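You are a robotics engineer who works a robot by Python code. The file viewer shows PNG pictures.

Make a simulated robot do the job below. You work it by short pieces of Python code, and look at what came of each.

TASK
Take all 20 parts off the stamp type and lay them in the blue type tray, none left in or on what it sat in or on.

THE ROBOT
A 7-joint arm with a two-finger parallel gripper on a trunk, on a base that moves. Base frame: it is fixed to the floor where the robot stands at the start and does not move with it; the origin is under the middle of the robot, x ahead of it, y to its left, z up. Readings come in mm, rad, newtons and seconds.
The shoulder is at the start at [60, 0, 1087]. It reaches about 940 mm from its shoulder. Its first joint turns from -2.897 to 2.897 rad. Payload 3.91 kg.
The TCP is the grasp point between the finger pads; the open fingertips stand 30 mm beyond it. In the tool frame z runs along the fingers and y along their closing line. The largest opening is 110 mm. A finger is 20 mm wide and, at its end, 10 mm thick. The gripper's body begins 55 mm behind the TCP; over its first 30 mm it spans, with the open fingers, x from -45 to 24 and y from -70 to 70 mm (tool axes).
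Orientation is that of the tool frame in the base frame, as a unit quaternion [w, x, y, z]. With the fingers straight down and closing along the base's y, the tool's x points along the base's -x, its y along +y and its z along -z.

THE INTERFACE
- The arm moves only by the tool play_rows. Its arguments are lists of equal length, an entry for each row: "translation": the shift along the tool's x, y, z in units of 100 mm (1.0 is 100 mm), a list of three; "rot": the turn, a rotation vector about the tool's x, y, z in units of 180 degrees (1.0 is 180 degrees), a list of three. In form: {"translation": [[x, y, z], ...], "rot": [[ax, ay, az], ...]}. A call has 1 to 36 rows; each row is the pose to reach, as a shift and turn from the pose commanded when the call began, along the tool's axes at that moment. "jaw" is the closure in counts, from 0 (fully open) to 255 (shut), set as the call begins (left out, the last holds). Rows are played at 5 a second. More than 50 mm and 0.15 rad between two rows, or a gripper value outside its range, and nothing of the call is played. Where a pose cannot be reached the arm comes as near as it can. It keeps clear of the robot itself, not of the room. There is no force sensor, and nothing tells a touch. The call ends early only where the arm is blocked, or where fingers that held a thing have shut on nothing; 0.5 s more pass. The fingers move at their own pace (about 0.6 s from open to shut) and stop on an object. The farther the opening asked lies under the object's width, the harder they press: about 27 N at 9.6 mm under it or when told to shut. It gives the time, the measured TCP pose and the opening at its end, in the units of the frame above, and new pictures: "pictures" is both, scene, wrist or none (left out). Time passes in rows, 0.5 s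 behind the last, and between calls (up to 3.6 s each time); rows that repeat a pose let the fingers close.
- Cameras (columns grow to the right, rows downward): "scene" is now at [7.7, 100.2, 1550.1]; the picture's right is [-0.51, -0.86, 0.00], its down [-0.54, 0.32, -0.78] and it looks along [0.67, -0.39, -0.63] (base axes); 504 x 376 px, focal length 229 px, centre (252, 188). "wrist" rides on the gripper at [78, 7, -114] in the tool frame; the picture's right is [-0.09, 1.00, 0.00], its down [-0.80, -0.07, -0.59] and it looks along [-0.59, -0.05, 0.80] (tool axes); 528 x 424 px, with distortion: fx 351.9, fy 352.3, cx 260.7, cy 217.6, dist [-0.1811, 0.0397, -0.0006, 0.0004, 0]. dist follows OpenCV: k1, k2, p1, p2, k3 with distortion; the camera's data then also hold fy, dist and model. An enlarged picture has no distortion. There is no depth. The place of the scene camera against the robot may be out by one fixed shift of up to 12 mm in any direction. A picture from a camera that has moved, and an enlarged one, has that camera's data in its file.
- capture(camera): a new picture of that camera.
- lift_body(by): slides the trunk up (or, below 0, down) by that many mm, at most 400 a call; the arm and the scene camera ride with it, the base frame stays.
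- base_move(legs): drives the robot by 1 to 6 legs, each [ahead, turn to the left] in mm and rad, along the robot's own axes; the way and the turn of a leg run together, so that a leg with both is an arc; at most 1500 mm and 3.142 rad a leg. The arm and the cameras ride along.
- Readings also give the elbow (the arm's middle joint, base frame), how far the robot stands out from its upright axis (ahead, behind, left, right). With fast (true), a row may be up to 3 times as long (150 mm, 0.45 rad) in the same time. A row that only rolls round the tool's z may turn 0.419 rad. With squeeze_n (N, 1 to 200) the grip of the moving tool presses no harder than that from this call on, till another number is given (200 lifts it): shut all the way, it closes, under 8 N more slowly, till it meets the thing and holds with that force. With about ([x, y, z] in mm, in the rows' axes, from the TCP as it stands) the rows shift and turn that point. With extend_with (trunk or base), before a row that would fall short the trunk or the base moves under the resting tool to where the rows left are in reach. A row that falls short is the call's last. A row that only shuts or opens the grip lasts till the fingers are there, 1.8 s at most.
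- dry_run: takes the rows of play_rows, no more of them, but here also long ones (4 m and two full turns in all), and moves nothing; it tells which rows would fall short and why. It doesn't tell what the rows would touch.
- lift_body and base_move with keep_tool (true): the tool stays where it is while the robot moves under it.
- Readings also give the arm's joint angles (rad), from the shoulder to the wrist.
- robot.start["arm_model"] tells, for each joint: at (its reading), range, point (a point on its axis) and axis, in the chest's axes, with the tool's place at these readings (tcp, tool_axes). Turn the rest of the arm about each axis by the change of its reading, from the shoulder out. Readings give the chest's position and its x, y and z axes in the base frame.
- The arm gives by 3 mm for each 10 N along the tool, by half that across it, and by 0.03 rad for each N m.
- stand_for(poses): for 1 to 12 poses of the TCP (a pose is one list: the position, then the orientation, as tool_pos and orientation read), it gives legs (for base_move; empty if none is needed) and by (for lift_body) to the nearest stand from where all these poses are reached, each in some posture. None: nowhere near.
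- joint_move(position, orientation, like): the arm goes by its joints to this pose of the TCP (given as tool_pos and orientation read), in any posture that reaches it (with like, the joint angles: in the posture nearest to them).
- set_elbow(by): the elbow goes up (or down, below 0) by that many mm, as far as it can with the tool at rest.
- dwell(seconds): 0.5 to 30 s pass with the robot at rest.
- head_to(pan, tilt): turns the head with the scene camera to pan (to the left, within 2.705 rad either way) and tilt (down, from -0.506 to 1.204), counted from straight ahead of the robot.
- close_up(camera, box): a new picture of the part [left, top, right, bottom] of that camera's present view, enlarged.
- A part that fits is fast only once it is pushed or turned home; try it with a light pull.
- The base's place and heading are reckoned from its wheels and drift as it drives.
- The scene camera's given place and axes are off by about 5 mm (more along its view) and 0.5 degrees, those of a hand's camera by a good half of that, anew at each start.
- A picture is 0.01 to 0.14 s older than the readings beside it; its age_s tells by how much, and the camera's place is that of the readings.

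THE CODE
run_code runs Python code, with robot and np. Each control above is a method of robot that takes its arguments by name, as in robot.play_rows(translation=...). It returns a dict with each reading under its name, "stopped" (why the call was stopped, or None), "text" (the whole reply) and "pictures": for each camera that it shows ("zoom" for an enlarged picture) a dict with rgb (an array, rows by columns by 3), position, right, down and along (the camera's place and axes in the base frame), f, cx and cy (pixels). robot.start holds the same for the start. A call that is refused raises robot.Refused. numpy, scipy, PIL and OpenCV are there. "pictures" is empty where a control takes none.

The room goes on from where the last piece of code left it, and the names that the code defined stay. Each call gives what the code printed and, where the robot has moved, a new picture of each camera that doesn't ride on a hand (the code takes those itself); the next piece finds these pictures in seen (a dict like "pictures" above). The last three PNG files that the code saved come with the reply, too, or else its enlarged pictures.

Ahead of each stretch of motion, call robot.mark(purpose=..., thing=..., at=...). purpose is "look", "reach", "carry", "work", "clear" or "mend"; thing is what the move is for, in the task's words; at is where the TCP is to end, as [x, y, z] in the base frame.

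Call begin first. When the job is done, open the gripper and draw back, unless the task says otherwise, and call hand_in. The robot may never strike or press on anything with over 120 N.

Request:
begin()

```text
The code runs in /workdir/runs/start0.
time_s: 0.0
tool_pos: [290.8, -352.7, 1139.2]
orientation: [0.0, 0.0, 1.0, 0.0]
finger_gap: 109.9
joint angles: [0.688, 0.141, -0.335, 1.876, 0.051, 1.133, -1.042]
elbow: [120.2, -63.2, 1459.6]
trunk travel left (down, up): [-532.0, 78.0]
robot x, y, heading: [-0.5, 1.4, -0.004]
stands out: [344.0, 258.0, 258.0, 423.0]
chest position: [-0.0, -0.8, 1086.3]
chest axes: [[1.0, 0.0, 0.0], [0.0, 1.0, 0.0], [0.0, 0.0, 1.0]]
head pan, tilt: [-0.534, 0.682]
at 0 s; pictures: scene
```

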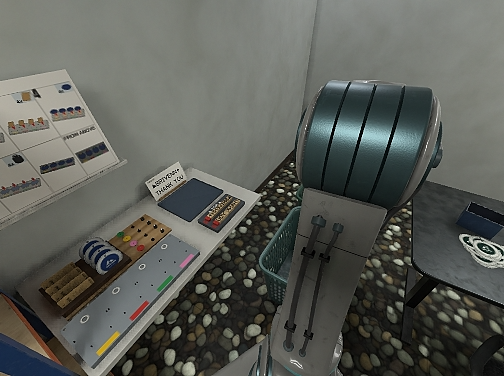

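```python
print(robot.start.keys())
print({k:v for k,v in robot.start.items() if k not in ('pictures','text')})
from PIL import Image
def save(p,name):
    Image.fromarray(np.asarray(p['rgb']).astype(np.uint8)).save(name)
r=robot.close_up(camera='scene',box=[140,150,266,244]); save(r['pictures']['zoom'],'a.png')
print({k:v for k,v in r['pictures']['zoom'].items() if k!='rgb'}, r['pictures']['zoom']['rgb'].shape)
r=robot.close_up(camera='scene',box=[0,60,168,230]); save(r['pictures']['zoom'],'b.png')
r=robot.close_up(camera='scene',box=[20,200,240,376]); save(r['pictures']['zoom'],'c.png')
```

```text
dict_keys(['stopped', 'text', 'time_s', 'tool_pos', 'orientation', 'finger_gap', 'joint angles', 'elbow', 'trunk travel left (down, up)', 'robot x, y, heading', 'stands out', 'chest position', 'chest axes', 'head pan, tilt', 'pictures', 'arm_model'])
{'stopped': None, 'time_s': 0.0, 'tool_pos': [290.8, -352.7, 1139.2], 'orientation': [0.0, 0.0, 1.0, 0.0], 'finger_gap': 109.9, 'joint angles': [0.688, 0.141, -0.335, 1.876, 0.051, 1.133, -1.042], 'elbow': [120.2, -63.2, 1459.6], 'trunk travel left (down, up)': [-532.0, 78.0], 'robot x, y, heading': [-0.5, 1.4, -0.004], 'stands out': [344.0, 258.0, 258.0, 423.0], 'chest position': [-0.0, -0.8, 1086.3], 'chest axes': [[1.0, 0.0, 0.0], [0.0, 1.0, 0.0], [0.0, 0.0, 1.0]], 'head pan, tilt': [-0.534, 0.682], 'arm_model': {'at': [0.68783, 0.1412, -0.33563, 1.87553, 0.05131, 1.13307, -1.04214], 'range': [[-2.86234, 2.86234], [-1.46608, 2.05949], [-2.56563, 2.56563], [0.03491, 2.56563], [-2.86234, 2.86234], [-2.00713, 2.00713], [-3.00197, 3.00197]], 'point': [[60.0, 0.0, -159.9], [60.0, 0.0, 0.1], [72.4, -10.1, 112.9], [120.7, -65.9, 371.3], [181.6, -166.4, 358.0], [290.3, -352.5, 257.1], [290.4, -352.5, 187.1]], 'axis': [[0.0, 0.0, -1.0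], [0.6349, 0.7726, 0.0], [0.1087, -0.0893, 0.9901], [0.8514, 0.5225, -0.0463], [0.4569, -0.7821, -0.4238], [0.8635, 0.5044, 0.0002], [0.0002, 0.0, -1.0]], 'slides': [False, False, False, False, False, False, False], 'tcp': [290.4, -352.5, 52.1], 'tool_axes': [[-1.0, 0.0, -0.0002], [0.0, 1.0, 0.0], [0.0002, 0.0, -1.0]]}}
{'position': array([   7.7,  100.2, 1550.1]), 'right': array([-0.5084, -0.8611,  0.    ]), 'down': array([-0.5427,  0.3204, -0.7764]), 'along': array([ 0.6686, -0.3947, -0.6302]), 'f': 915.0, 'cx': 448.0, 'cy': 152.0, 'age_s': 0.02} (376, 504, 3)
at 0 s; pictures: a.png, b.png, c.png
```

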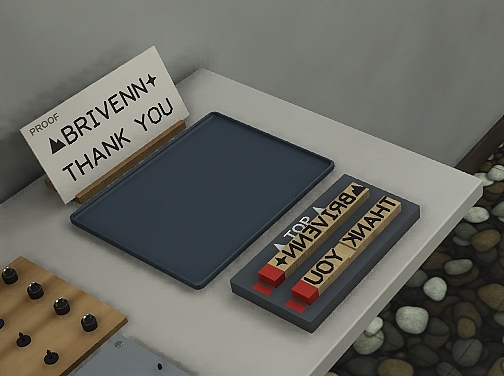

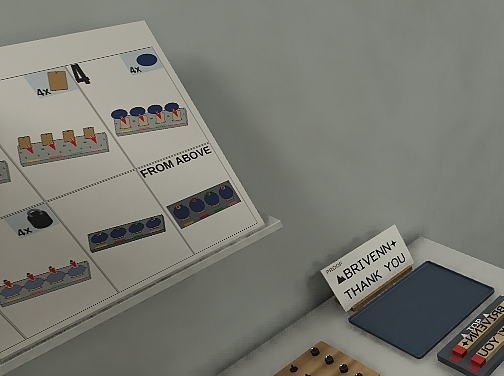

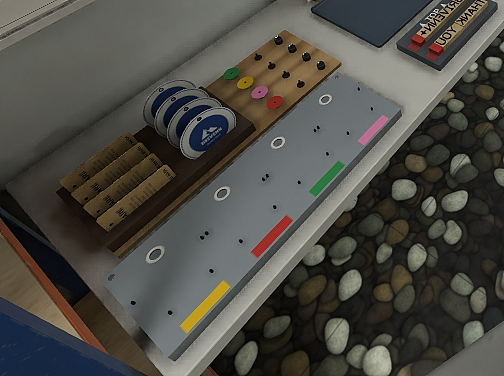

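```python
def up(p,name,s=2):
    im=Image.fromarray(np.asarray(p['rgb']).astype(np.uint8)); im.resize((im.width*s,im.height*s),Image.LANCZOS).save(name)
r=robot.close_up(camera='scene',box=[192,189,252,237]); Z0=r['pictures']['zoom']; up(Z0,'a.png')
print({k:v for k,v in Z0.items() if k!='rgb'}, Z0['rgb'].shape)
r=robot.capture(camera='wrist'); up(r['pictures']['wrist'],'b.png'); print({k:v for k,v in r['pictures']['wrist'].items() if k!='rgb'})
r=robot.capture(camera='scene'); S0=r['pictures']['scene']; up(S0,'c.png')
r=robot.close_up(camera='scene',box=[140,150,266,244]); Z0b=r['pictures']['zoom']
```

```text
{'position': array([   7.7,  100.2, 1550.1]), 'right': array([-0.5084, -0.8611,  0.    ]), 'down': array([-0.5427,  0.3204, -0.7764]), 'along': array([ 0.6686, -0.3947, -0.6302]), 'f': 1791.8, 'cx': 487.0, 'cy': -7.8, 'age_s': 0.02} (376, 504, 3)
{'position': array([ 212.7, -346.5, 1251.9]), 'right': array([ 0.0881,  0.9961, -0.0016]), 'down': array([ 0.8007, -0.0698,  0.5949]), 'along': array([ 0.5925, -0.0536, -0.8038]), 'f': 351.9, 'cx': 260.7, 'cy': 217.6, 'fy': 352.3, 'dist': array([-0.1811,  0.0397, -0.0006,  0.0004,  0.    ]), 'model': 'radial', 'age_s': 0.037}
at 0 s; pictures: a.png, b.png, c.png
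```

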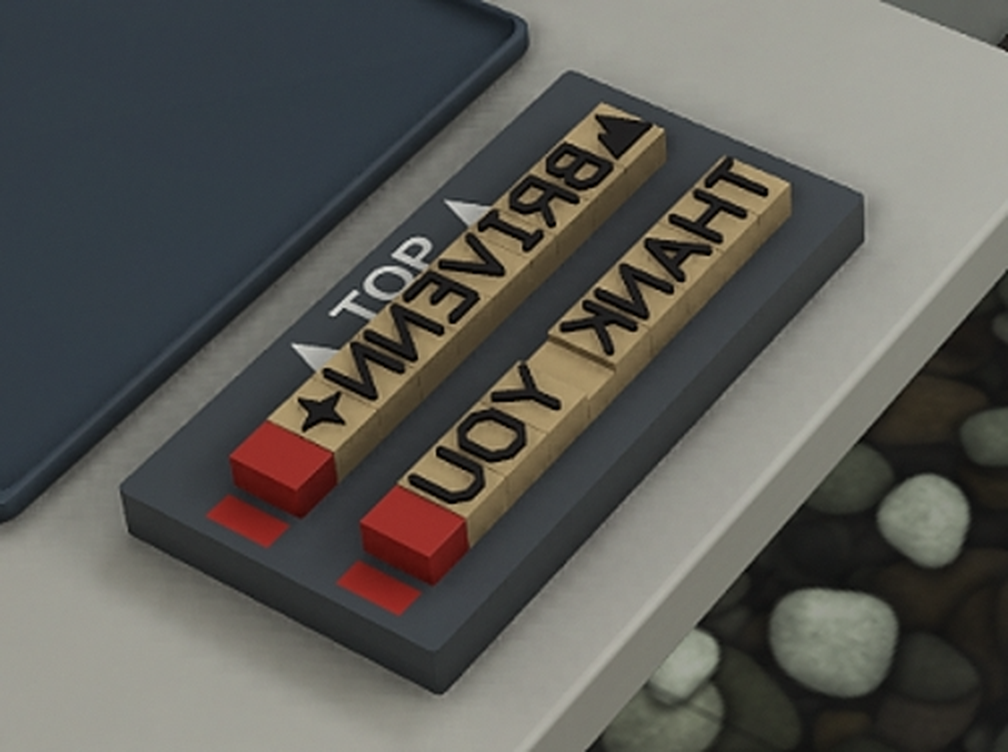

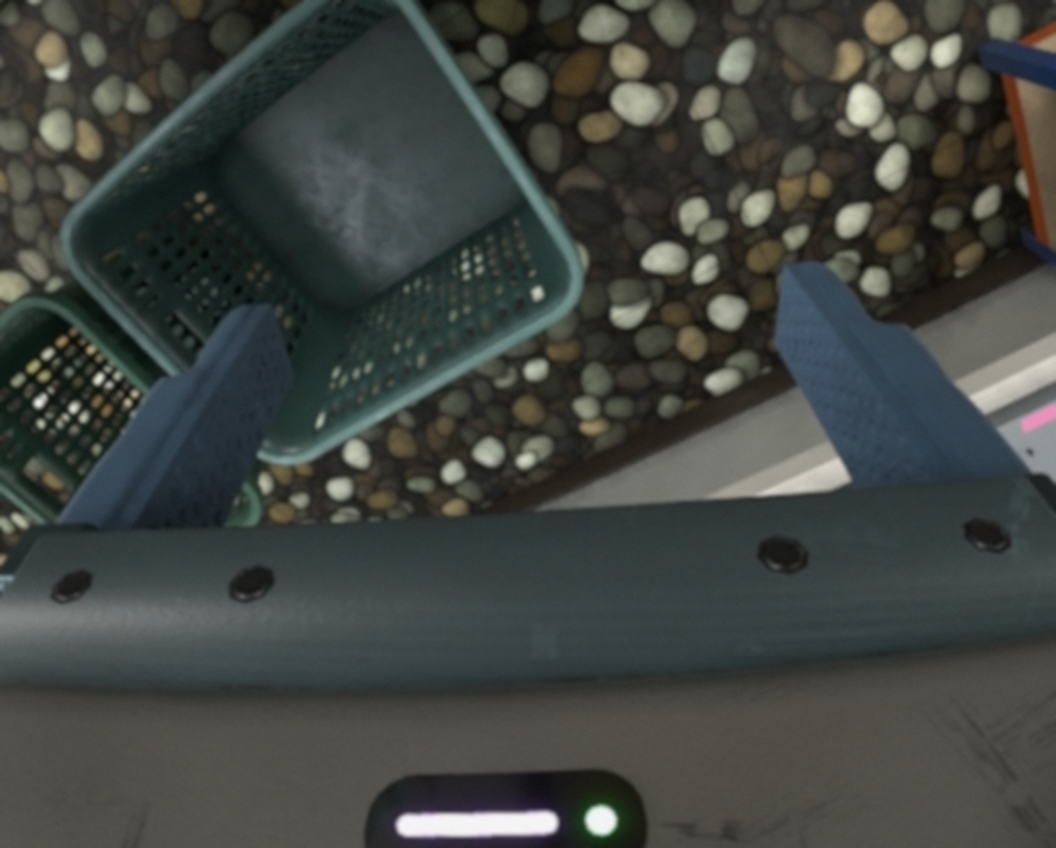

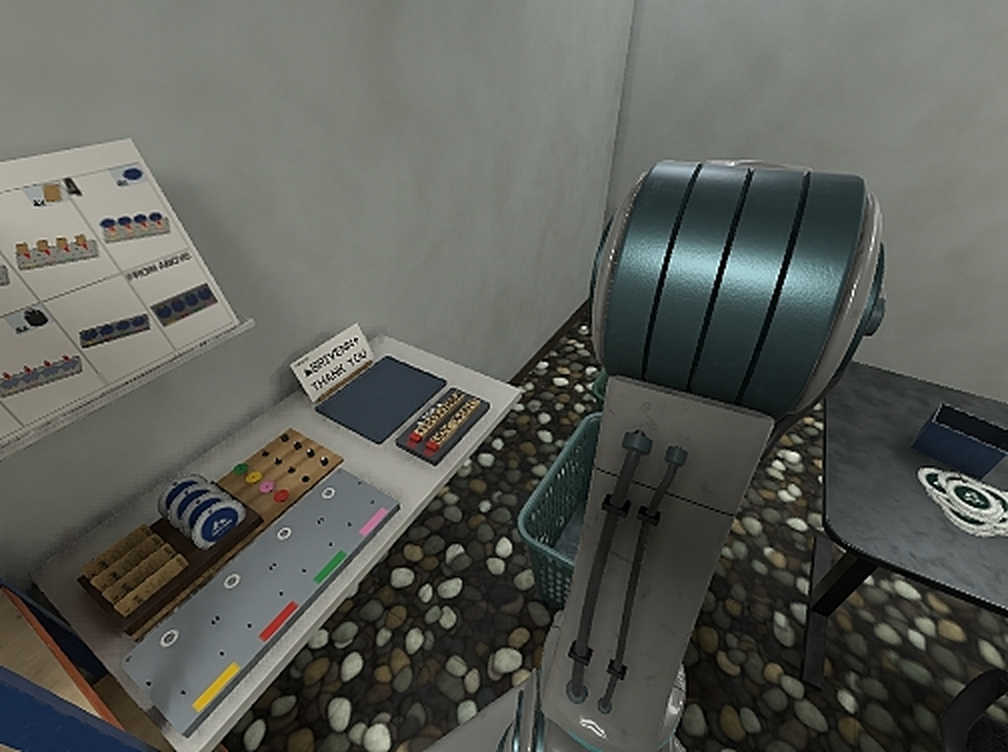

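```python
import cv2
from scipy.spatial.transform import Rotation as Rot
def ray(p,u,v):
    fx=p['f']; fy=p.get('fy',fx)
    if 'dist' in p and p['dist'] is not None:
        K=np.array([[fx,0,p['cx']],[0,fy,p['cy']],[0,0,1.]])
        x,y=cv2.undistortPointsIter(np.array([[[u,v]]],float),K,np.array(p['dist'],float),None,None,(3,50,1e-9))[0,0]
    else: x=(u-p['cx'])/fx; y=(v-p['cy'])/fy
    d=x*np.array(p['right'])+y*np.array(p['down'])+np.array(p['along'])
    return np.array(p['position'],float),d/np.linalg.norm(d)
def onz(p,u,v,z):
    o,d=ray(p,u,v); return o+d*(z-o[2])/d[2]
def tri(obs):
    A=np.zeros((3,3));b=np.zeros(3);rs=[ray(*o) for o in obs]
    for o,d in rs:
        M=np.eye(3)-np.outer(d,d);A+=M;b+=M@o
    X=np.linalg.solve(A,b)
    return X,[round(float(np.linalg.norm(np.cross(X-o,d))),2) for o,d in rs]
def proj(p,X):
    X=np.atleast_2d(X)-np.array(p['position'])
    z=X@np.array(p['along']);x=X@np.array(p['right'])/z;y=X@np.array(p['down'])/z
    if 'dist' in p and p['dist'] is not None:
        k1,k2,p1,p2,k3=p['dist'];r2=x*x+y*y;k=1+k1*r2+k2*r2**2+k3*r2**3
        x,y=x*k+2*p1*x*y+p2*(r2+2*x*x),y*k+p1*(r2+2*y*y)+2*p2*x*y
    return np.c_[p['cx']+p['f']*x,p['cy']+p.get('fy',p['f'])*y]
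np.set_printoptions(precision=2,suppress=True,linewidth=150)
Wz=robot.close_up(camera='wrist',box=[440,180,528,250])['pictures']['zoom']; up(Wz,'a.png')
Sz=robot.close_up(camera='scene',box=[150,228,217,278])['pictures']['zoom']; up(Sz,'b.png')
print({k:v for k,v in Wz.items() if k!='rgb'}, Wz['rgb'].shape)
```

```text
{'position': array([ 212.7, -346.5, 1251.9]), 'right': array([ 0.09,  1.  , -0.  ]), 'down': array([ 0.8 , -0.07,  0.59]), 'along': array([ 0.59, -0.05, -0.8 ]), 'f': 1650.3, 'cx': -883.4, 'cy': 225.3, 'age_s': 0.037} (425, 528, 3)
at 0 s; pictures: a.png, b.png
```

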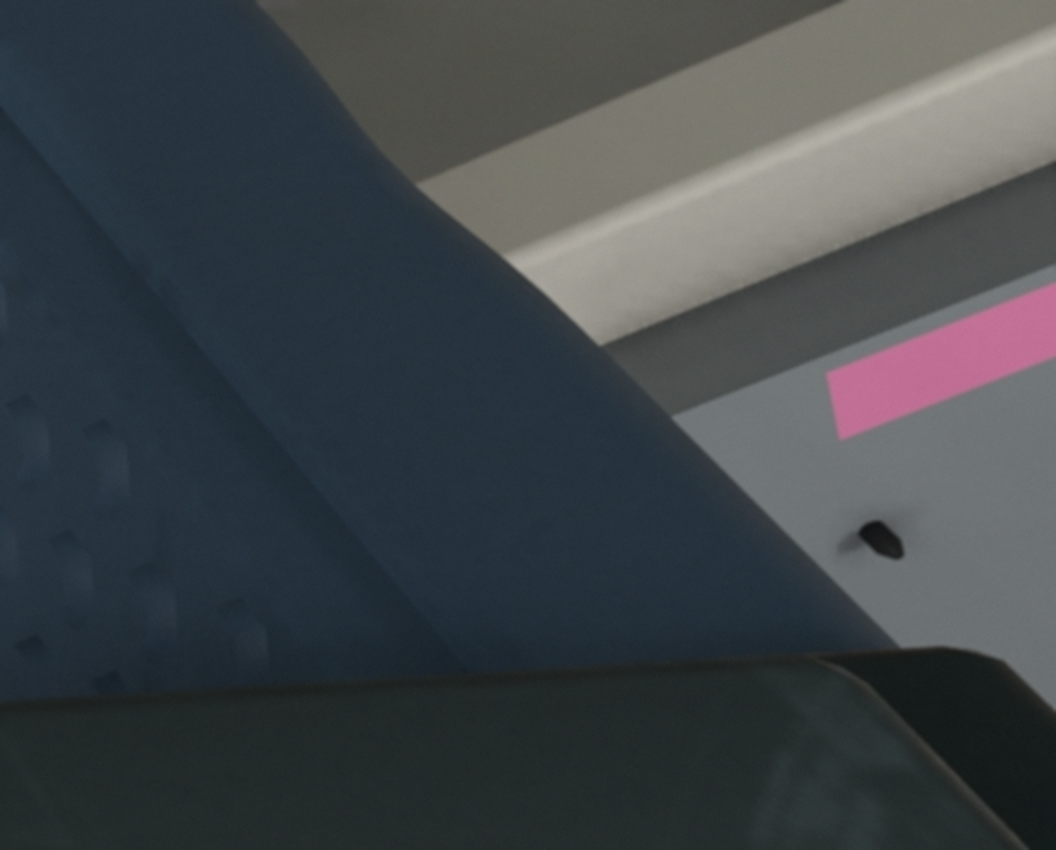

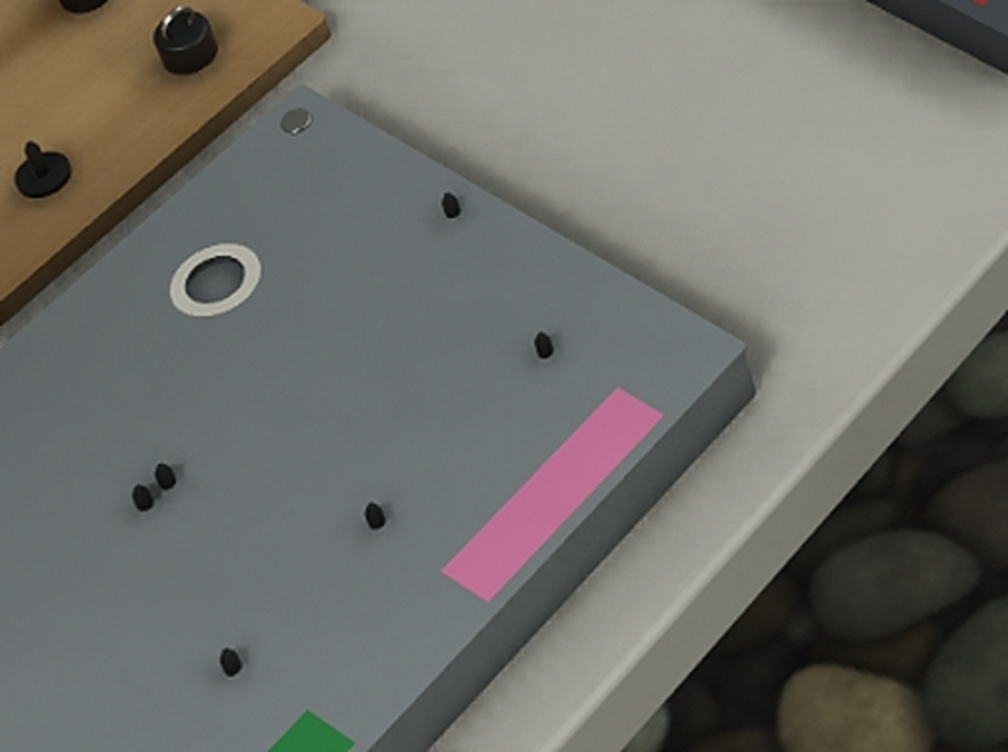

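```python
def o2(p,u,v): return (p,u/2-0.25,v/2-0.25)
print(tri([o2(Wz,827,372),o2(Sz,663,415)]))
print(tri([o2(Wz,840,440),o2(Sz,618,388)]))
print(tri([o2(Wz,900,556),o2(Sz,541,333)]))
zb=tri([o2(Wz,827,372),o2(Sz,663,415)])[0][2]
c=onz(*o2(Sz,745,346),zb);print(c)
for dz in (10,15,20,25): print(dz,onz(*o2(Sz,756,392),zb-dz))
zt=zb-18
for n,(u,v) in dict(tabcorner=(521,391),tabfar=(380,334),tabnear=(190,752),tabnl=(33,574)).items(): print(n,onz(*o2(S0,u,v),zt))
for n,(u,v) in dict(b1=(127,533),b2=(441,694),b3=(865,240)).items(): print(n,onz(*o2(Z0,u,v),zt))
for n,(u,v) in dict(t1=(120,491),t2=(436,652),t3=(863,195),t4=(569,70)).items(): print(n,onz(*o2(Z0,u,v),zt+20))
for n,(u,v) in dict(r1=(231,458),r2=(297,490),r3=(334,452),r4=(269,421),e1=(603,103),e2=(665,128),s1=(361,522),s2=(430,556),s3=(467,518),s4=(397,486),f1=(730,156),f2=(791,182)).items(): print(n,onz(*o2(Z0,u,v),zt+35))
for n,(u,v) in dict(t1=(69,218),t2=(198,289),t3=(336,162),t4=(212,111)).items(): print('tray',n,onz(Z0b,u,v,zt+8))
```

```text
(array([544.2 ,  31.32, 827.79]), [0.87, 0.87])
(array([557.67,  38.19, 827.79]), [1.19, 1.19])
(array([576.79,  49.97, 835.16]), [0.9, 0.9])
[551.95   7.06 827.79]
10 [545.16   8.23 817.79]
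15 [548.83   7.6  812.79]
20 [552.5    6.97 807.79]
25 [556.17   6.34 802.79]
tabcorner [ 723.41 -369.67  809.79]
tabfar [1145.12 -151.97  809.79]
tabnear [342.14 369.09 809.79]
tabnl [742.57 584.28 809.79]
b1 [705.39 -40.21 809.79]
b2 [609.24 -91.63 809.79]
b3 [ 704.85 -273.03  809.79]
t1 [702.05 -40.12 829.79]
t2 [606.44 -91.01 829.79]
t3 [ 703.37 -271.96  829.79]
t4 [ 799.75 -221.46  829.79]
r1 [683.88 -67.05 844.79]
r2 [663.99 -77.88 844.79]
r3 [671.86 -91.73 844.79]
r4 [691.56 -81.01 844.79]
e1 [ 764.24 -216.94  844.79]
e2 [ 744.62 -227.85  844.79]
s1 [644.74 -88.05 844.79]
s2 [624.54 -98.88 844.79]
s3 [ 631.83 -112.7   844.79]
s4 [ 651.79 -101.37  844.79]
f1 [ 723.69 -238.73  844.79]
f2 [ 704.5  -248.82  844.79]
tray t1 [904.18  84.28 817.79]
tray t2 [720.19  -9.14 817.79]
tray t3 [ 838.86 -227.49  817.79]
tray t4 [1021.21 -129.75  817.79]
at 0 s; pictures: none, as the robot has not moved
```

```python
Bz=robot.close_up(camera='scene',box=[150,190,400,376])['pictures']['zoom']; up(Bz,'a.png')
W0=robot.capture(camera='wrist')['pictures']['wrist']
Bz2=robot.close_up(camera='scene',box=[380,170,504,376])['pictures']['zoom']; up(Bz2,'b.png')
for z in (250,300,350,400,450):
    print(z,[onz(*o2(W0,u,v),z)[:2].round() for u,v in [(583,285),(285,462),(63,240),(400,-10)]], [onz(*o2(S0,u,v),z)[:2].round() for u,v in [(518,525),(590,414),(572,568)]])
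```

```text
250 [array([ 672., -294.]), array([ 974., -859.]), array([  500., -1111.]), array([ 233., -506.])] [array([ 711., -366.]), array([ 999., -892.]), array([ 506., -427.])]
300 [array([ 649., -297.]), array([ 936., -833.]), array([  486., -1072.]), array([ 232., -498.])] [array([ 684., -348.]), array([ 961., -854.]), array([ 487., -407.])]
350 [array([ 626., -299.]), array([ 898., -808.]), array([  472., -1034.]), array([ 231., -490.])] [array([ 657., -330.]), array([ 923., -815.]), array([ 468., -387.])]
400 [array([ 603., -302.]), array([ 860., -782.]), array([ 457., -996.]), array([ 230., -482.])] [array([ 630., -312.]), array([ 885., -777.]), array([ 449., -366.])]
450 [array([ 580., -305.]), array([ 822., -756.]), array([ 443., -958.]), array([ 229., -474.])] [array([ 603., -294.]), array([ 847., -739.]), array([ 430., -346.])]
at 0 s; pictures: a.png, b.png
```

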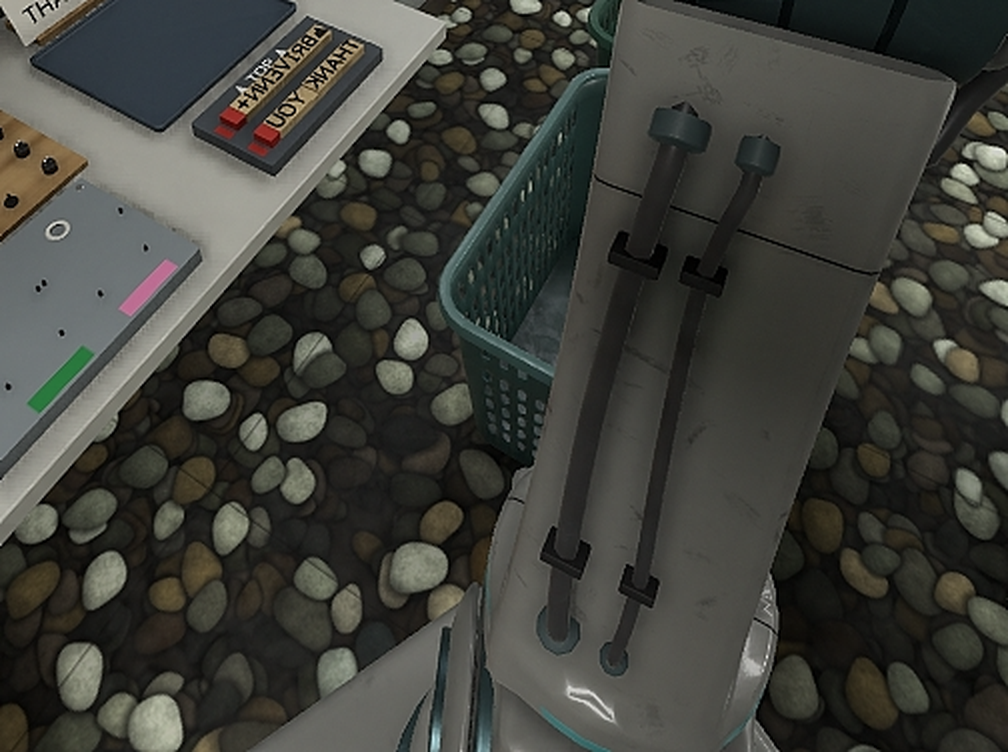

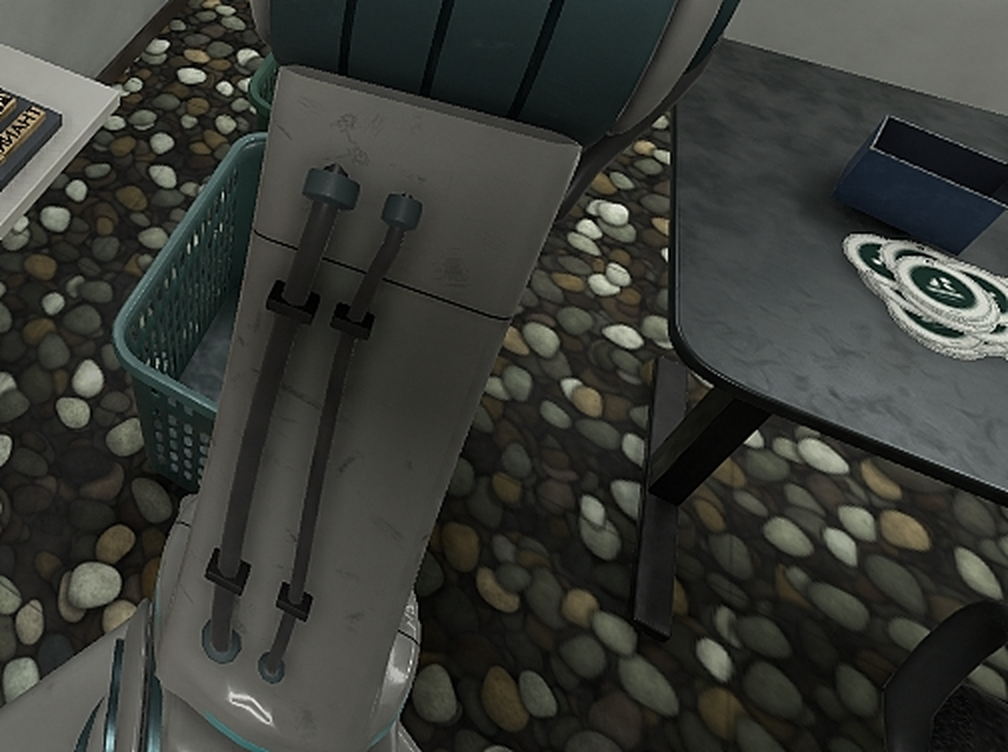

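```python
robot.mark(purpose='reach',thing='stamp type',at=[330,-495,1139])
r=robot.base_move(legs=[[230,-0.45]]); print(r['text'])
robot.mark(purpose='look',thing='stamp type and blue type tray',at=r['tool_pos'])
r=robot.head_to(pan=0.1,tilt=0.95); print(r['text']); last=r
S1=r['pictures']['scene']; up(S1,'a.png')
```

```text
time_s: 1.9
tool_pos: [329.5, -491.1, 1139.5]
orientation: [0.0, 0.219, 0.976, 0.0]
finger_gap: 109.9
joint angles: [0.688, 0.141, -0.335, 1.874, 0.051, 1.134, -1.04]
elbow: [299.4, -159.9, 1457.7]
trunk travel left (down, up): [-532.0, 78.0]
robot x, y, heading: [219.6, -49.1, -0.443]
stands out: [345.0, 252.0, 258.0, 423.0]
chest position: [217.0, -48.5, 1087.8]
chest axes: [[0.9042, -0.4271, -0.0003], [0.4271, 0.9042, 0.0001], [0.0002, -0.0002, 1.0]]
head pan, tilt: [-0.534, 0.682]
time_s: 3.4
tool_pos: [329.1, -490.9, 1139.6]
orientation: [0.0, 0.219, 0.976, 0.0]
finger_gap: 109.9
joint angles: [0.688, 0.141, -0.335, 1.874, 0.051, 1.134, -1.042]
elbow: [299.4, -159.9, 1457.7]
trunk travel left (down, up): [-532.0, 78.0]
robot x, y, heading: [219.6, -49.1, -0.443]
stands out: [344.0, 252.0, 258.0, 423.0]
chest position: [216.7, -48.2, 1087.8]
chest axes: [[0.9042, -0.4271, 0.0], [0.4271, 0.9042, 0.0], [0.0, 0.0, 1.0]]
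head pan, tilt: [0.099, 0.949]
at 3 s; pictures: scene, a.png
```

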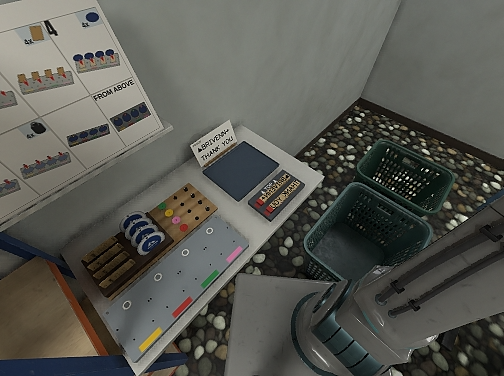

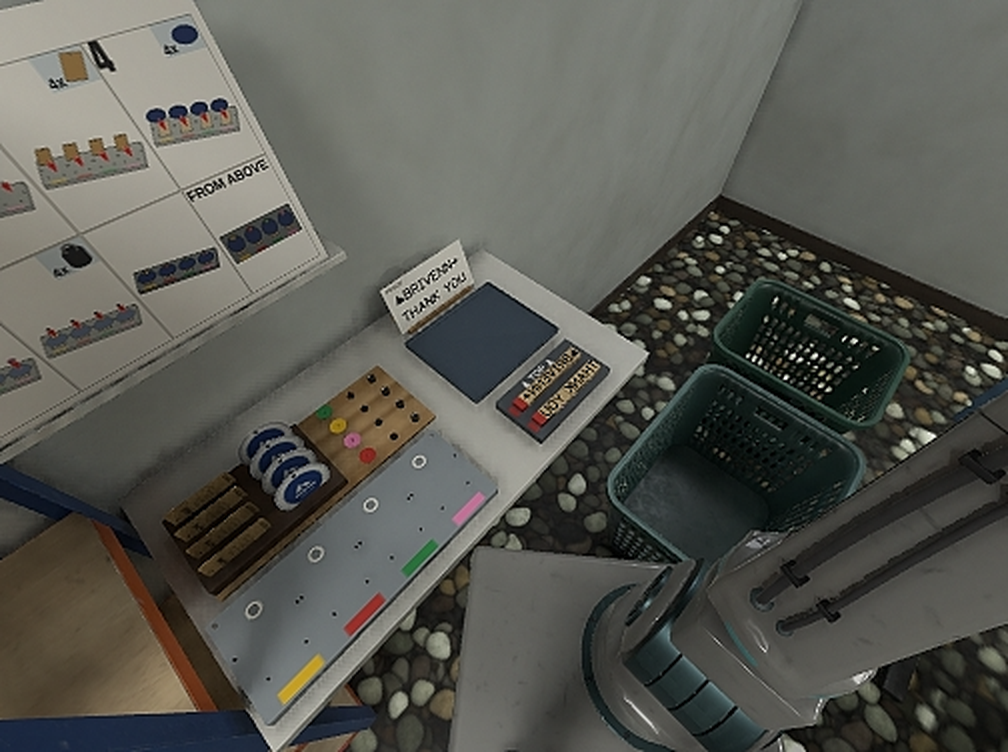

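```python
Z1=robot.close_up(camera='scene',box=[240,167,314,223])['pictures']['zoom']; up(Z1,'a.png',3)
T1=robot.close_up(camera='scene',box=[190,130,290,205])['pictures']['zoom']; up(T1,'b.png')
print({k:v for k,v in Z1.items() if k!='rgb'})
```

```text
{'position': array([ 288.8,   92.8, 1525.9]), 'right': array([-0.34, -0.94,  0.  ]), 'down': array([-0.77,  0.27, -0.58]), 'along': array([ 0.55, -0.19, -0.81]), 'f': 1535.8, 'cx': 84.1, 'cy': 141.0, 'age_s': 0.022}
at 3 s; pictures: a.png, b.png
```

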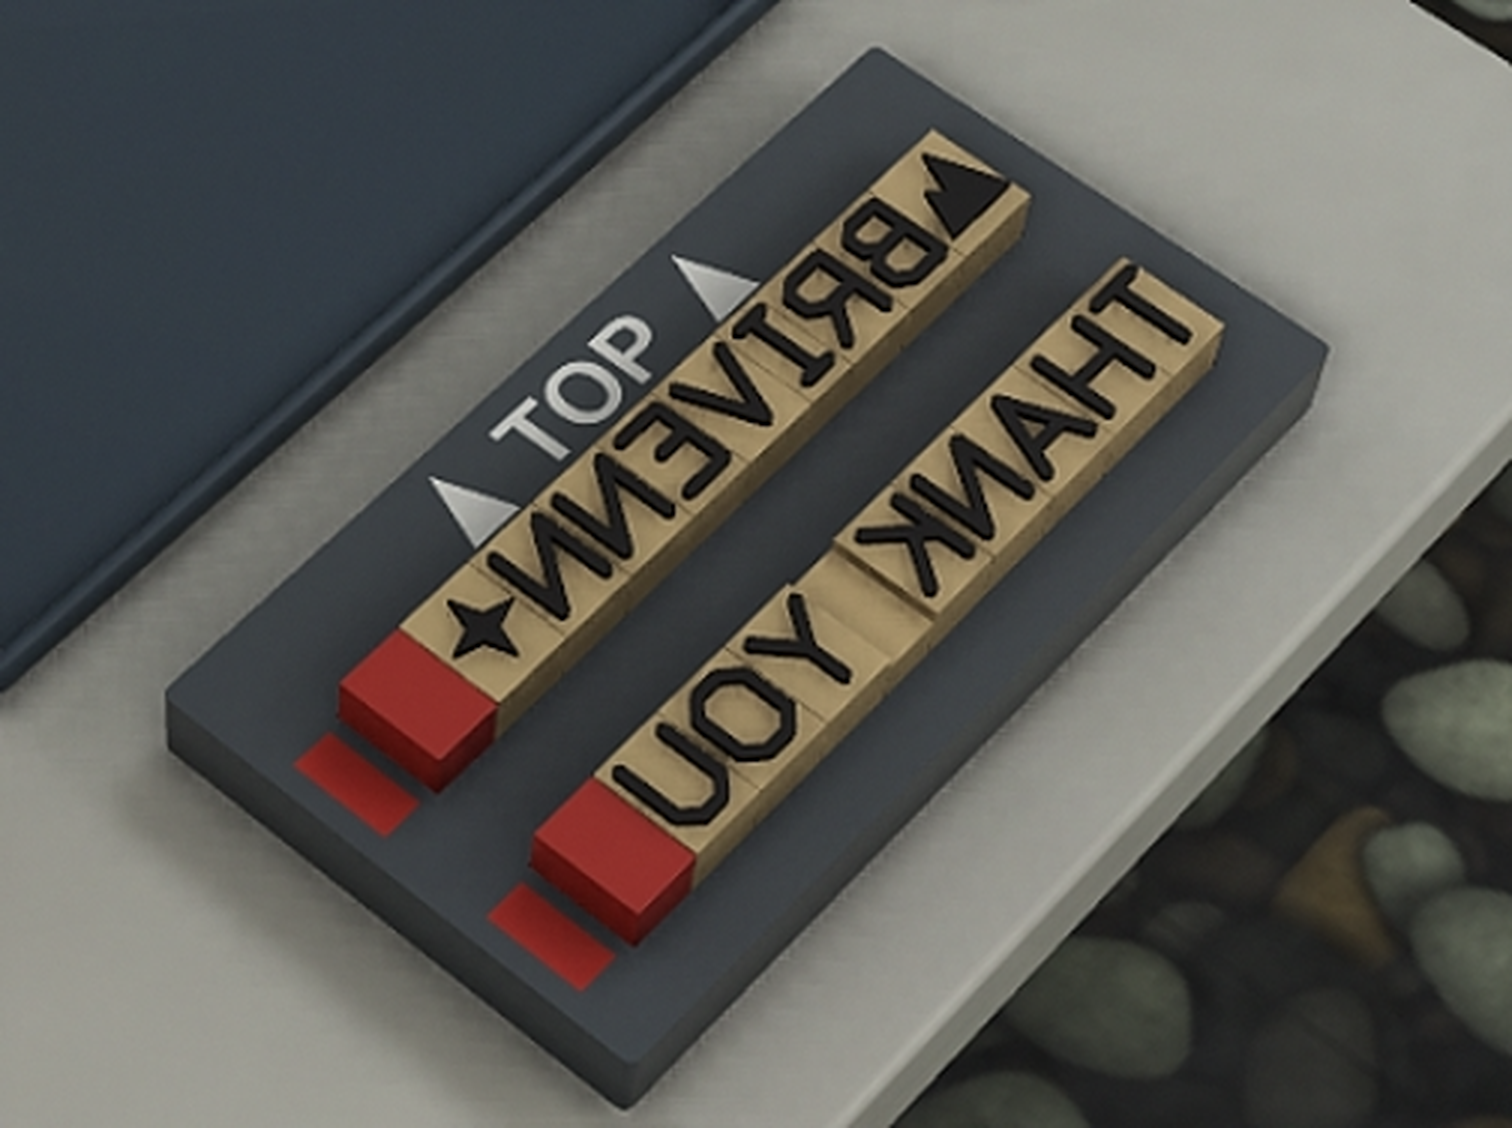

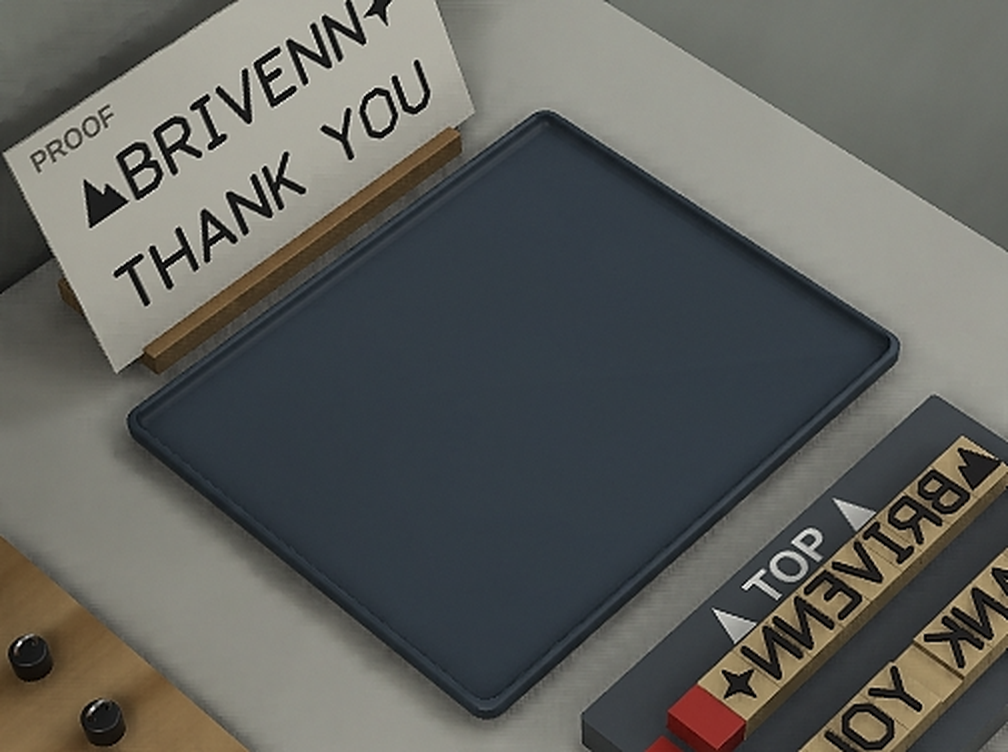

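```python
def o3(p,u,v): return (p,(u+.5)/3-.5,(v+.5)/3-.5)
A0=dict(r1=(231,458),r2=(297,490),r3=(334,452),r4=(269,421),e1=(603,103),e2=(665,128),s1=(361,522),s2=(430,556),s3=(467,518),s4=(397,486),f1=(730,156),f2=(791,182),t1=(120,491),t2=(436,652),t3=(863,195),t4=(569,70),b1=(127,533),b2=(441,694),b3=(865,240))
A1=dict(r1=(339,684),r2=(436,759),r3=(497,704),r4=(400,629),e1=(933,128),e2=(1030,195),s1=(533,835),s2=(636,914),s3=(696,856),s4=(594,777),f1=(1122,257),f2=(1224,326),t1=(165,694),t2=(629,1060),t3=(1329,347),t4=(876,45),b1=(168,748),b2=(625,1111),b3=(1311,406))
for k in A0: print(k,tri([o2(Z0,*A0[k]),o3(Z1,*A1[k])]))
th=np.radians(27.9); U=np.array([np.cos(th),np.sin(th),0]); V=np.array([-np.sin(th),np.cos(th),0]); ZZ=np.array([0,0,1.])
def uv(X): return np.array([X@U,X@V,X[2]])
for k in A1: print(k,uv(onz(*o3(Z1,*A1[k]),842 if k[0] not in 'tb' else (828 if k[0]=='t' else 808))))
for z in (832,830,828,826): print(z,uv(onz(*o3(Z1,436,794),z)),uv(onz(*o3(Z1,634,947),z)))
```

```text
r1 (array([699.62, -70.29, 828.23]), [0.67, 0.67])
r2 (array([679.09, -81.18, 828.37]), [0.82, 0.82])
r3 (array([684.64, -94.71, 831.04]), [0.74, 0.74])
r4 (array([706.04, -84.26, 829.72]), [0.6, 0.6])
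e1 (array([ 780.06, -223.01,  829.78]), [0.62, 0.62])
e2 (array([ 756.4 , -232.35,  833.16]), [0.83, 0.83])
s1 (array([658.18, -91.24, 829.72]), [0.8, 0.8])
s2 (array([ 637.62, -102.27,  829.61]), [0.85, 0.85])
s3 (array([ 644.45, -116.24,  830.3 ]), [0.8, 0.8])
s4 (array([ 665.58, -105.32,  829.59]), [0.38, 0.38])
f1 (array([ 740.75, -245.66,  827.42]), [1.28, 1.28])
f2 (array([ 716.1 , -253.74,  832.59]), [1.0, 1.0])
t1 (array([715.52, -42.41, 815.74]), [0.44, 0.44])
t2 (array([618.77, -94.21, 814.77]), [0.76, 0.76])
t3 (array([ 712.64, -276.33,  819.86]), [0.68, 0.68])
t4 (array([ 810.16, -225.31,  820.15]), [0.42, 0.42])
b1 (array([712.15, -41.38, 802.59]), [0.19, 0.19])
b2 (array([615.99, -93.16, 801.33]), [0.64, 0.64])
b3 (array([ 711.86, -276.02,  801.94]), [0.87, 0.87])
r1 [ 579.99 -382.23  842.  ]
r2 [ 557.33 -382.16  842.  ]
r3 [ 556.87 -397.82  842.  ]
r4 [ 579.72 -398.07  842.  ]
e1 [ 580.16 -552.49  842.  ]
e2 [ 556.63 -551.91  842.  ]
s1 [ 535.03 -381.93  842.  ]
s2 [ 512.11 -381.96  842.  ]
s3 [ 511.8  -397.61  842.  ]
s4 [ 534.79 -397.88  842.  ]
f1 [ 535.   -551.66  842.  ]
f2 [ 511.48 -551.35  842.  ]
t1 [ 607.26 -366.38  828.  ]
t2 [ 499.26 -366.13  828.  ]
t3 [ 498.36 -570.87  828.  ]
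t4 [ 607.19 -571.91  828.  ]
b1 [ 607.75 -367.25  808.  ]
b2 [ 499.19 -367.04  808.  ]
b3 [ 498.51 -571.69  808.  ]
832 [ 556.4  -381.58  832.  ] [ 511.35 -381.57  832.  ]
830 [ 557.14 -382.52  830.  ] [ 511.96 -382.51  830.  ]
828 [ 557.88 -383.47  828.  ] [ 512.57 -383.46  828.  ]
826 [ 558.63 -384.42  826.  ] [ 513.19 -384.41  826.  ]
at 3 s; pictures: none, as the robot has not moved
```

```python
def Rq(q): return Rot.from_quat([q[1],q[2],q[3],q[0]]).as_matrix()
r=robot.capture(camera='wrist'); W1=r['pictures']['wrist']; print(r.keys())
np.set_printoptions(precision=4)
P=np.array(last['tool_pos']); R=Rq(last['orientation'])
print(R.T@(W1['position']-P), R.T@W1['right'],R.T@W1['down'],R.T@W1['along'])
def draw(p,pts,name,s=2,lines=None):
    im=cv2.resize(np.asarray(p['rgb']).astype(np.uint8),None,fx=s,fy=s,interpolation=cv2.INTER_CUBIC)
    if pts is not None and len(pts):
        for q in proj(p,np.array(pts)):
            q=(q+.5)*s-.5
            if np.all(np.abs(q)<1e4): cv2.drawMarker(im,(int(round(q[0])),int(round(q[1]))),(0,255,0),cv2.MARKER_CROSS,9,1)
    for L in (lines or []):
        q=(proj(p,np.array(L))+.5)*s-.5
        cv2.polylines(im,[np.round(q*16).astype(np.int32)],False,(0,255,255),1,cv2.LINE_AA,4)
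    if name: Image.fromarray(im).save(name)
    return im
tips=[P+R@np.array([x,y,30]) for x in (-10,10) for y in (-65,-55,55,65)]
FL0=robot.close_up(camera='wrist',box=[70,130,190,226])['pictures']['zoom']; draw(FL0,tips,'a.png')
FR0=robot.close_up(camera='wrist',box=[350,110,470,206])['pictures']['zoom']; draw(FR0,tips,'b.png')
F0pose=(P.copy(),R.copy())
```

```text
dict_keys(['stopped', 'text', 'taken', 'pictures'])
[  76.9506    5.5547 -113.9   ] [-0.0874  0.9961 -0.0005] [-0.8005 -0.0705 -0.5951] [-0.5929 -0.0516  0.8036]
at 3 s; pictures: a.png, b.png
```

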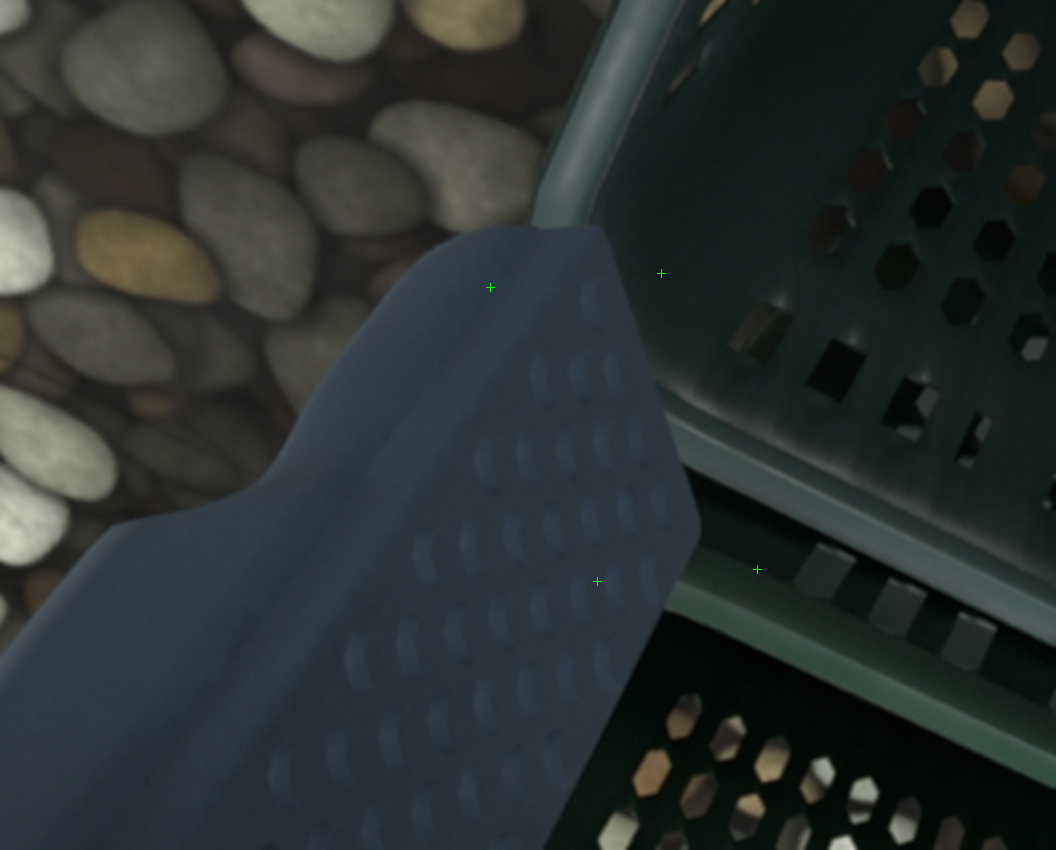

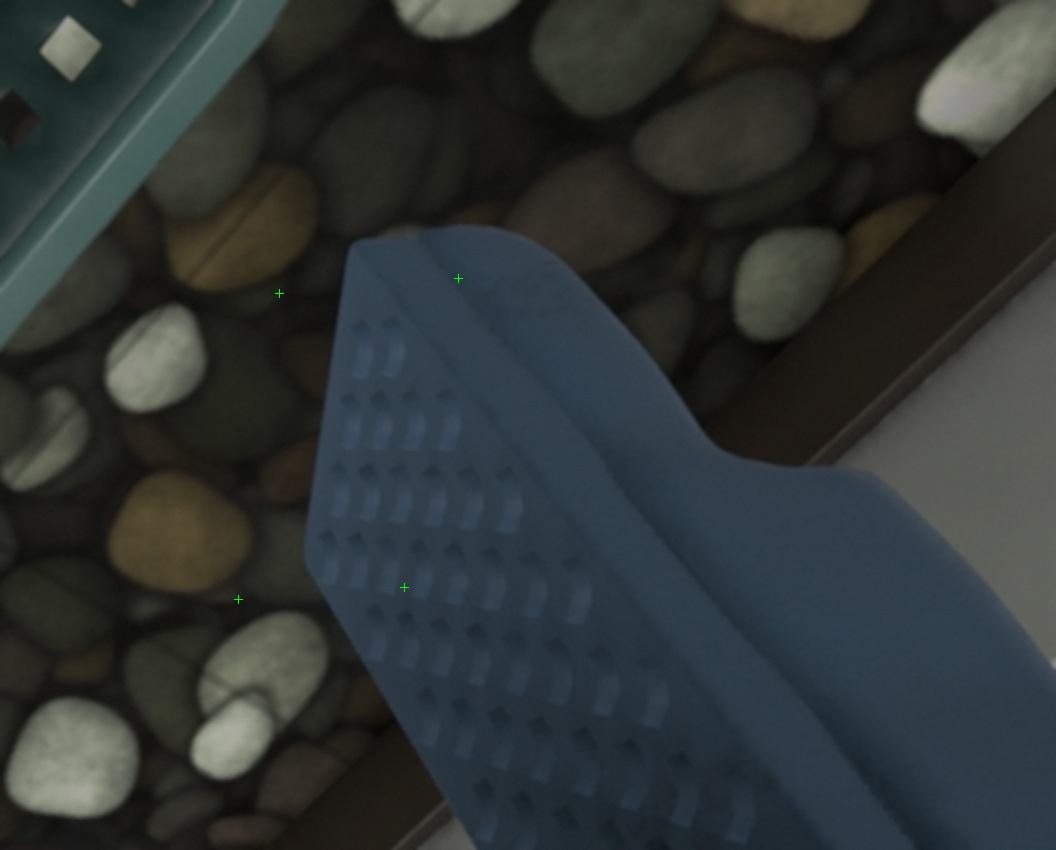

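```python
from scipy.optimize import least_squares
def corr(p,x):
    q=dict(p); Rc=np.c_[p['right'],p['down'],p['along']]
    q['position']=np.array(p['position'])+Rc@x[:3]
    Rn=Rc@Rot.from_rotvec(x[3:6]).as_matrix()
    q['right'],q['down'],q['along']=Rn.T
    return q
fobs=[(FL0,[10,-55,30],(601,225)),(FL0,[-10,-55,30],(702,537)),(FR0,[10,55,30],(350,240)),(FR0,[-10,55,30],(302,553))]
def res(x):
    o=[]
    for p,X,q in fobs: o+=list(proj(corr(p,x),P+R@np.array(X))[0]-(np.array(q)/2-.25))
    return np.r_[np.array(o)/2,x[3:]/0.005]
s=least_squares(res,np.zeros(6)); print(s.x,s.fun); xw=s.x
print(tri([o2(corr(Wz,xw),827,372),o2(Sz,663,415)]))
Rg=np.c_[V,U,-ZZ]
cmdP=np.array(last['tool_pos'],float); cmdR=Rq(last['orientation'])
def W(u,v,z): return u*U+v*V+z*ZZ
def rows(Ps,Rs):
    return dict(translation=[(cmdR.T@(p-cmdP)/100).tolist() for p in Ps],rot=[(Rot.from_matrix(cmdR.T@q).as_rotvec()/np.pi).tolist() for q in Rs])
def line(P1,R1,n):
    t=np.arange(1,n+1)/n; s=0.5*t+0.5*(3*t*t-2*t**3)
    rv=Rot.from_matrix(cmdR.T@R1).as_rotvec()
    return [cmdP+(P1-cmdP)*k for k in s],[cmdR@Rot.from_rotvec(rv*k).as_matrix() for k in s]
def play(Ps,Rs,**k):
    global cmdP,cmdR,last
    r=robot.play_rows(**rows(Ps,Rs),**k); last=r
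    cmdP=np.array(Ps[-1],float); cmdR=Rs[-1].copy()
    if r['stopped']:
        print('STOPPED',r['text']); cmdP=np.array(r['tool_pos'],float); cmdR=Rq(r['orientation'])
        raise RuntimeError('stopped')
    return r
np.set_printoptions(precision=2)
print(uv(cmdP))
pts=[W(500,-440,1000),W(535,-400,900),W(535,-400,850),W(800,-400,850),W(800,-580,850),W(535,-560,850)]
print(robot.dry_run(**rows(pts,[Rg]*len(pts)))['text'])
```

```text
[-0.4113  0.5784  9.9368 -0.0024  0.0015  0.0002] [-0.3293 -0.7316  0.8955  0.7291 -0.0377 -2.0752 -0.4991  2.3093 -0.4745  0.2994  0.0313]
(array([550.1169,  30.612 , 821.3559]), [1.79, 1.79])
[  61.14 -587.84 1139.6 ]
every row is in reach
at 3 s; pictures: scene
```

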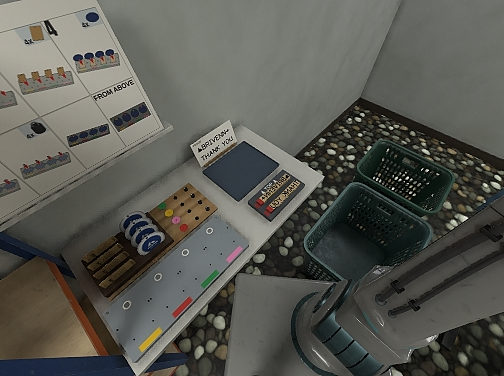

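```python
robot.mark(purpose='reach',thing='red end block of the stamp type, near row',at=W(533,-393,852).round(1).tolist())
r=play(*line(W(490,-425,975),Rg,14),jaw=178,pictures='wrist'); print(r['text']); print(cmdP, np.array(r['tool_pos'])-cmdP, Rot.from_matrix(cmdR.T@Rq(r['orientation'])).as_rotvec()*1000)
W2=r['pictures']['wrist']; up(W2,'a.png'); r2=r
```

```text
time_s: 6.6
tool_pos: [632.6, -146.3, 975.9]
orientation: [0.0, 0.514, 0.858, 0.001]
finger_gap: 33.6
joint angles: [-0.106, 0.267, 0.15, 2.26, -0.065, 0.62, 0.942]
elbow: [401.2, -112.0, 1444.4]
joints allow a turn about the tool's z of: [3.142, -4.887]
trunk travel left (down, up): [-532.0, 78.0]
robot x, y, heading: [219.6, -49.1, -0.443]
stands out: [474.0, 252.0, 258.0, 258.0]
chest position: [216.5, -48.2, 1087.8]
chest axes: [[0.9042, -0.4271, 0.0002], [0.4271, 0.9042, 0.0001], [-0.0002, 0.0, 1.0]]
head pan, tilt: [0.099, 0.951]
[ 631.92 -146.31  975.  ] [0.68 0.01 0.9 ] [-1.71  1.03 -4.38]
at 7 s; pictures: scene, a.png
```

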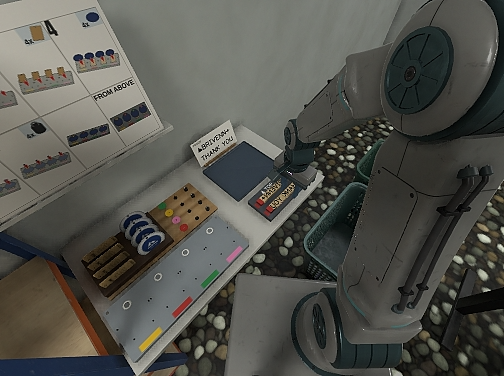

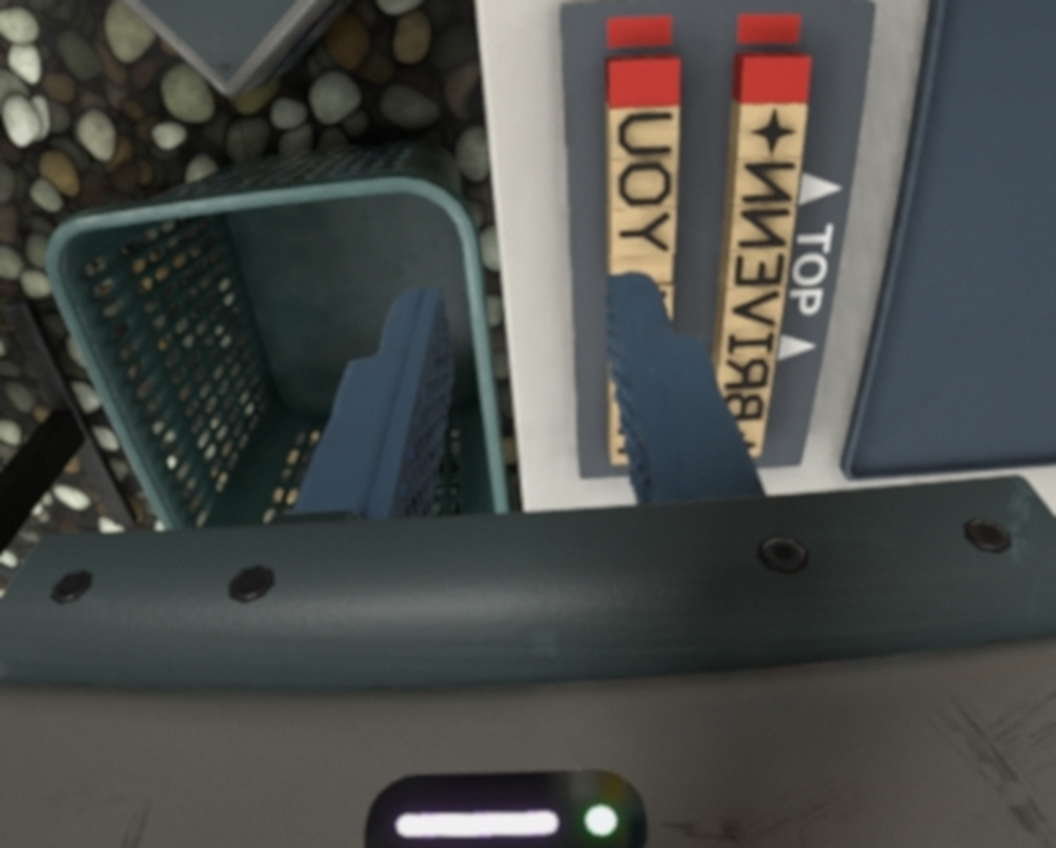

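```python
def cu(box,cam='wrist'): return robot.close_up(camera=cam,box=list(map(int,box)))['pictures']['zoom']
W2a=cu([270,0,445,140]); up(W2a,'a.png',3)
W2b=cu([270,110,445,250]); up(W2b,'b.png',3)
W2c=cu([190,110,340,230]); up(W2c,'c.png',3)
```

```text
at 7 s; pictures: a.png, b.png, c.png
```

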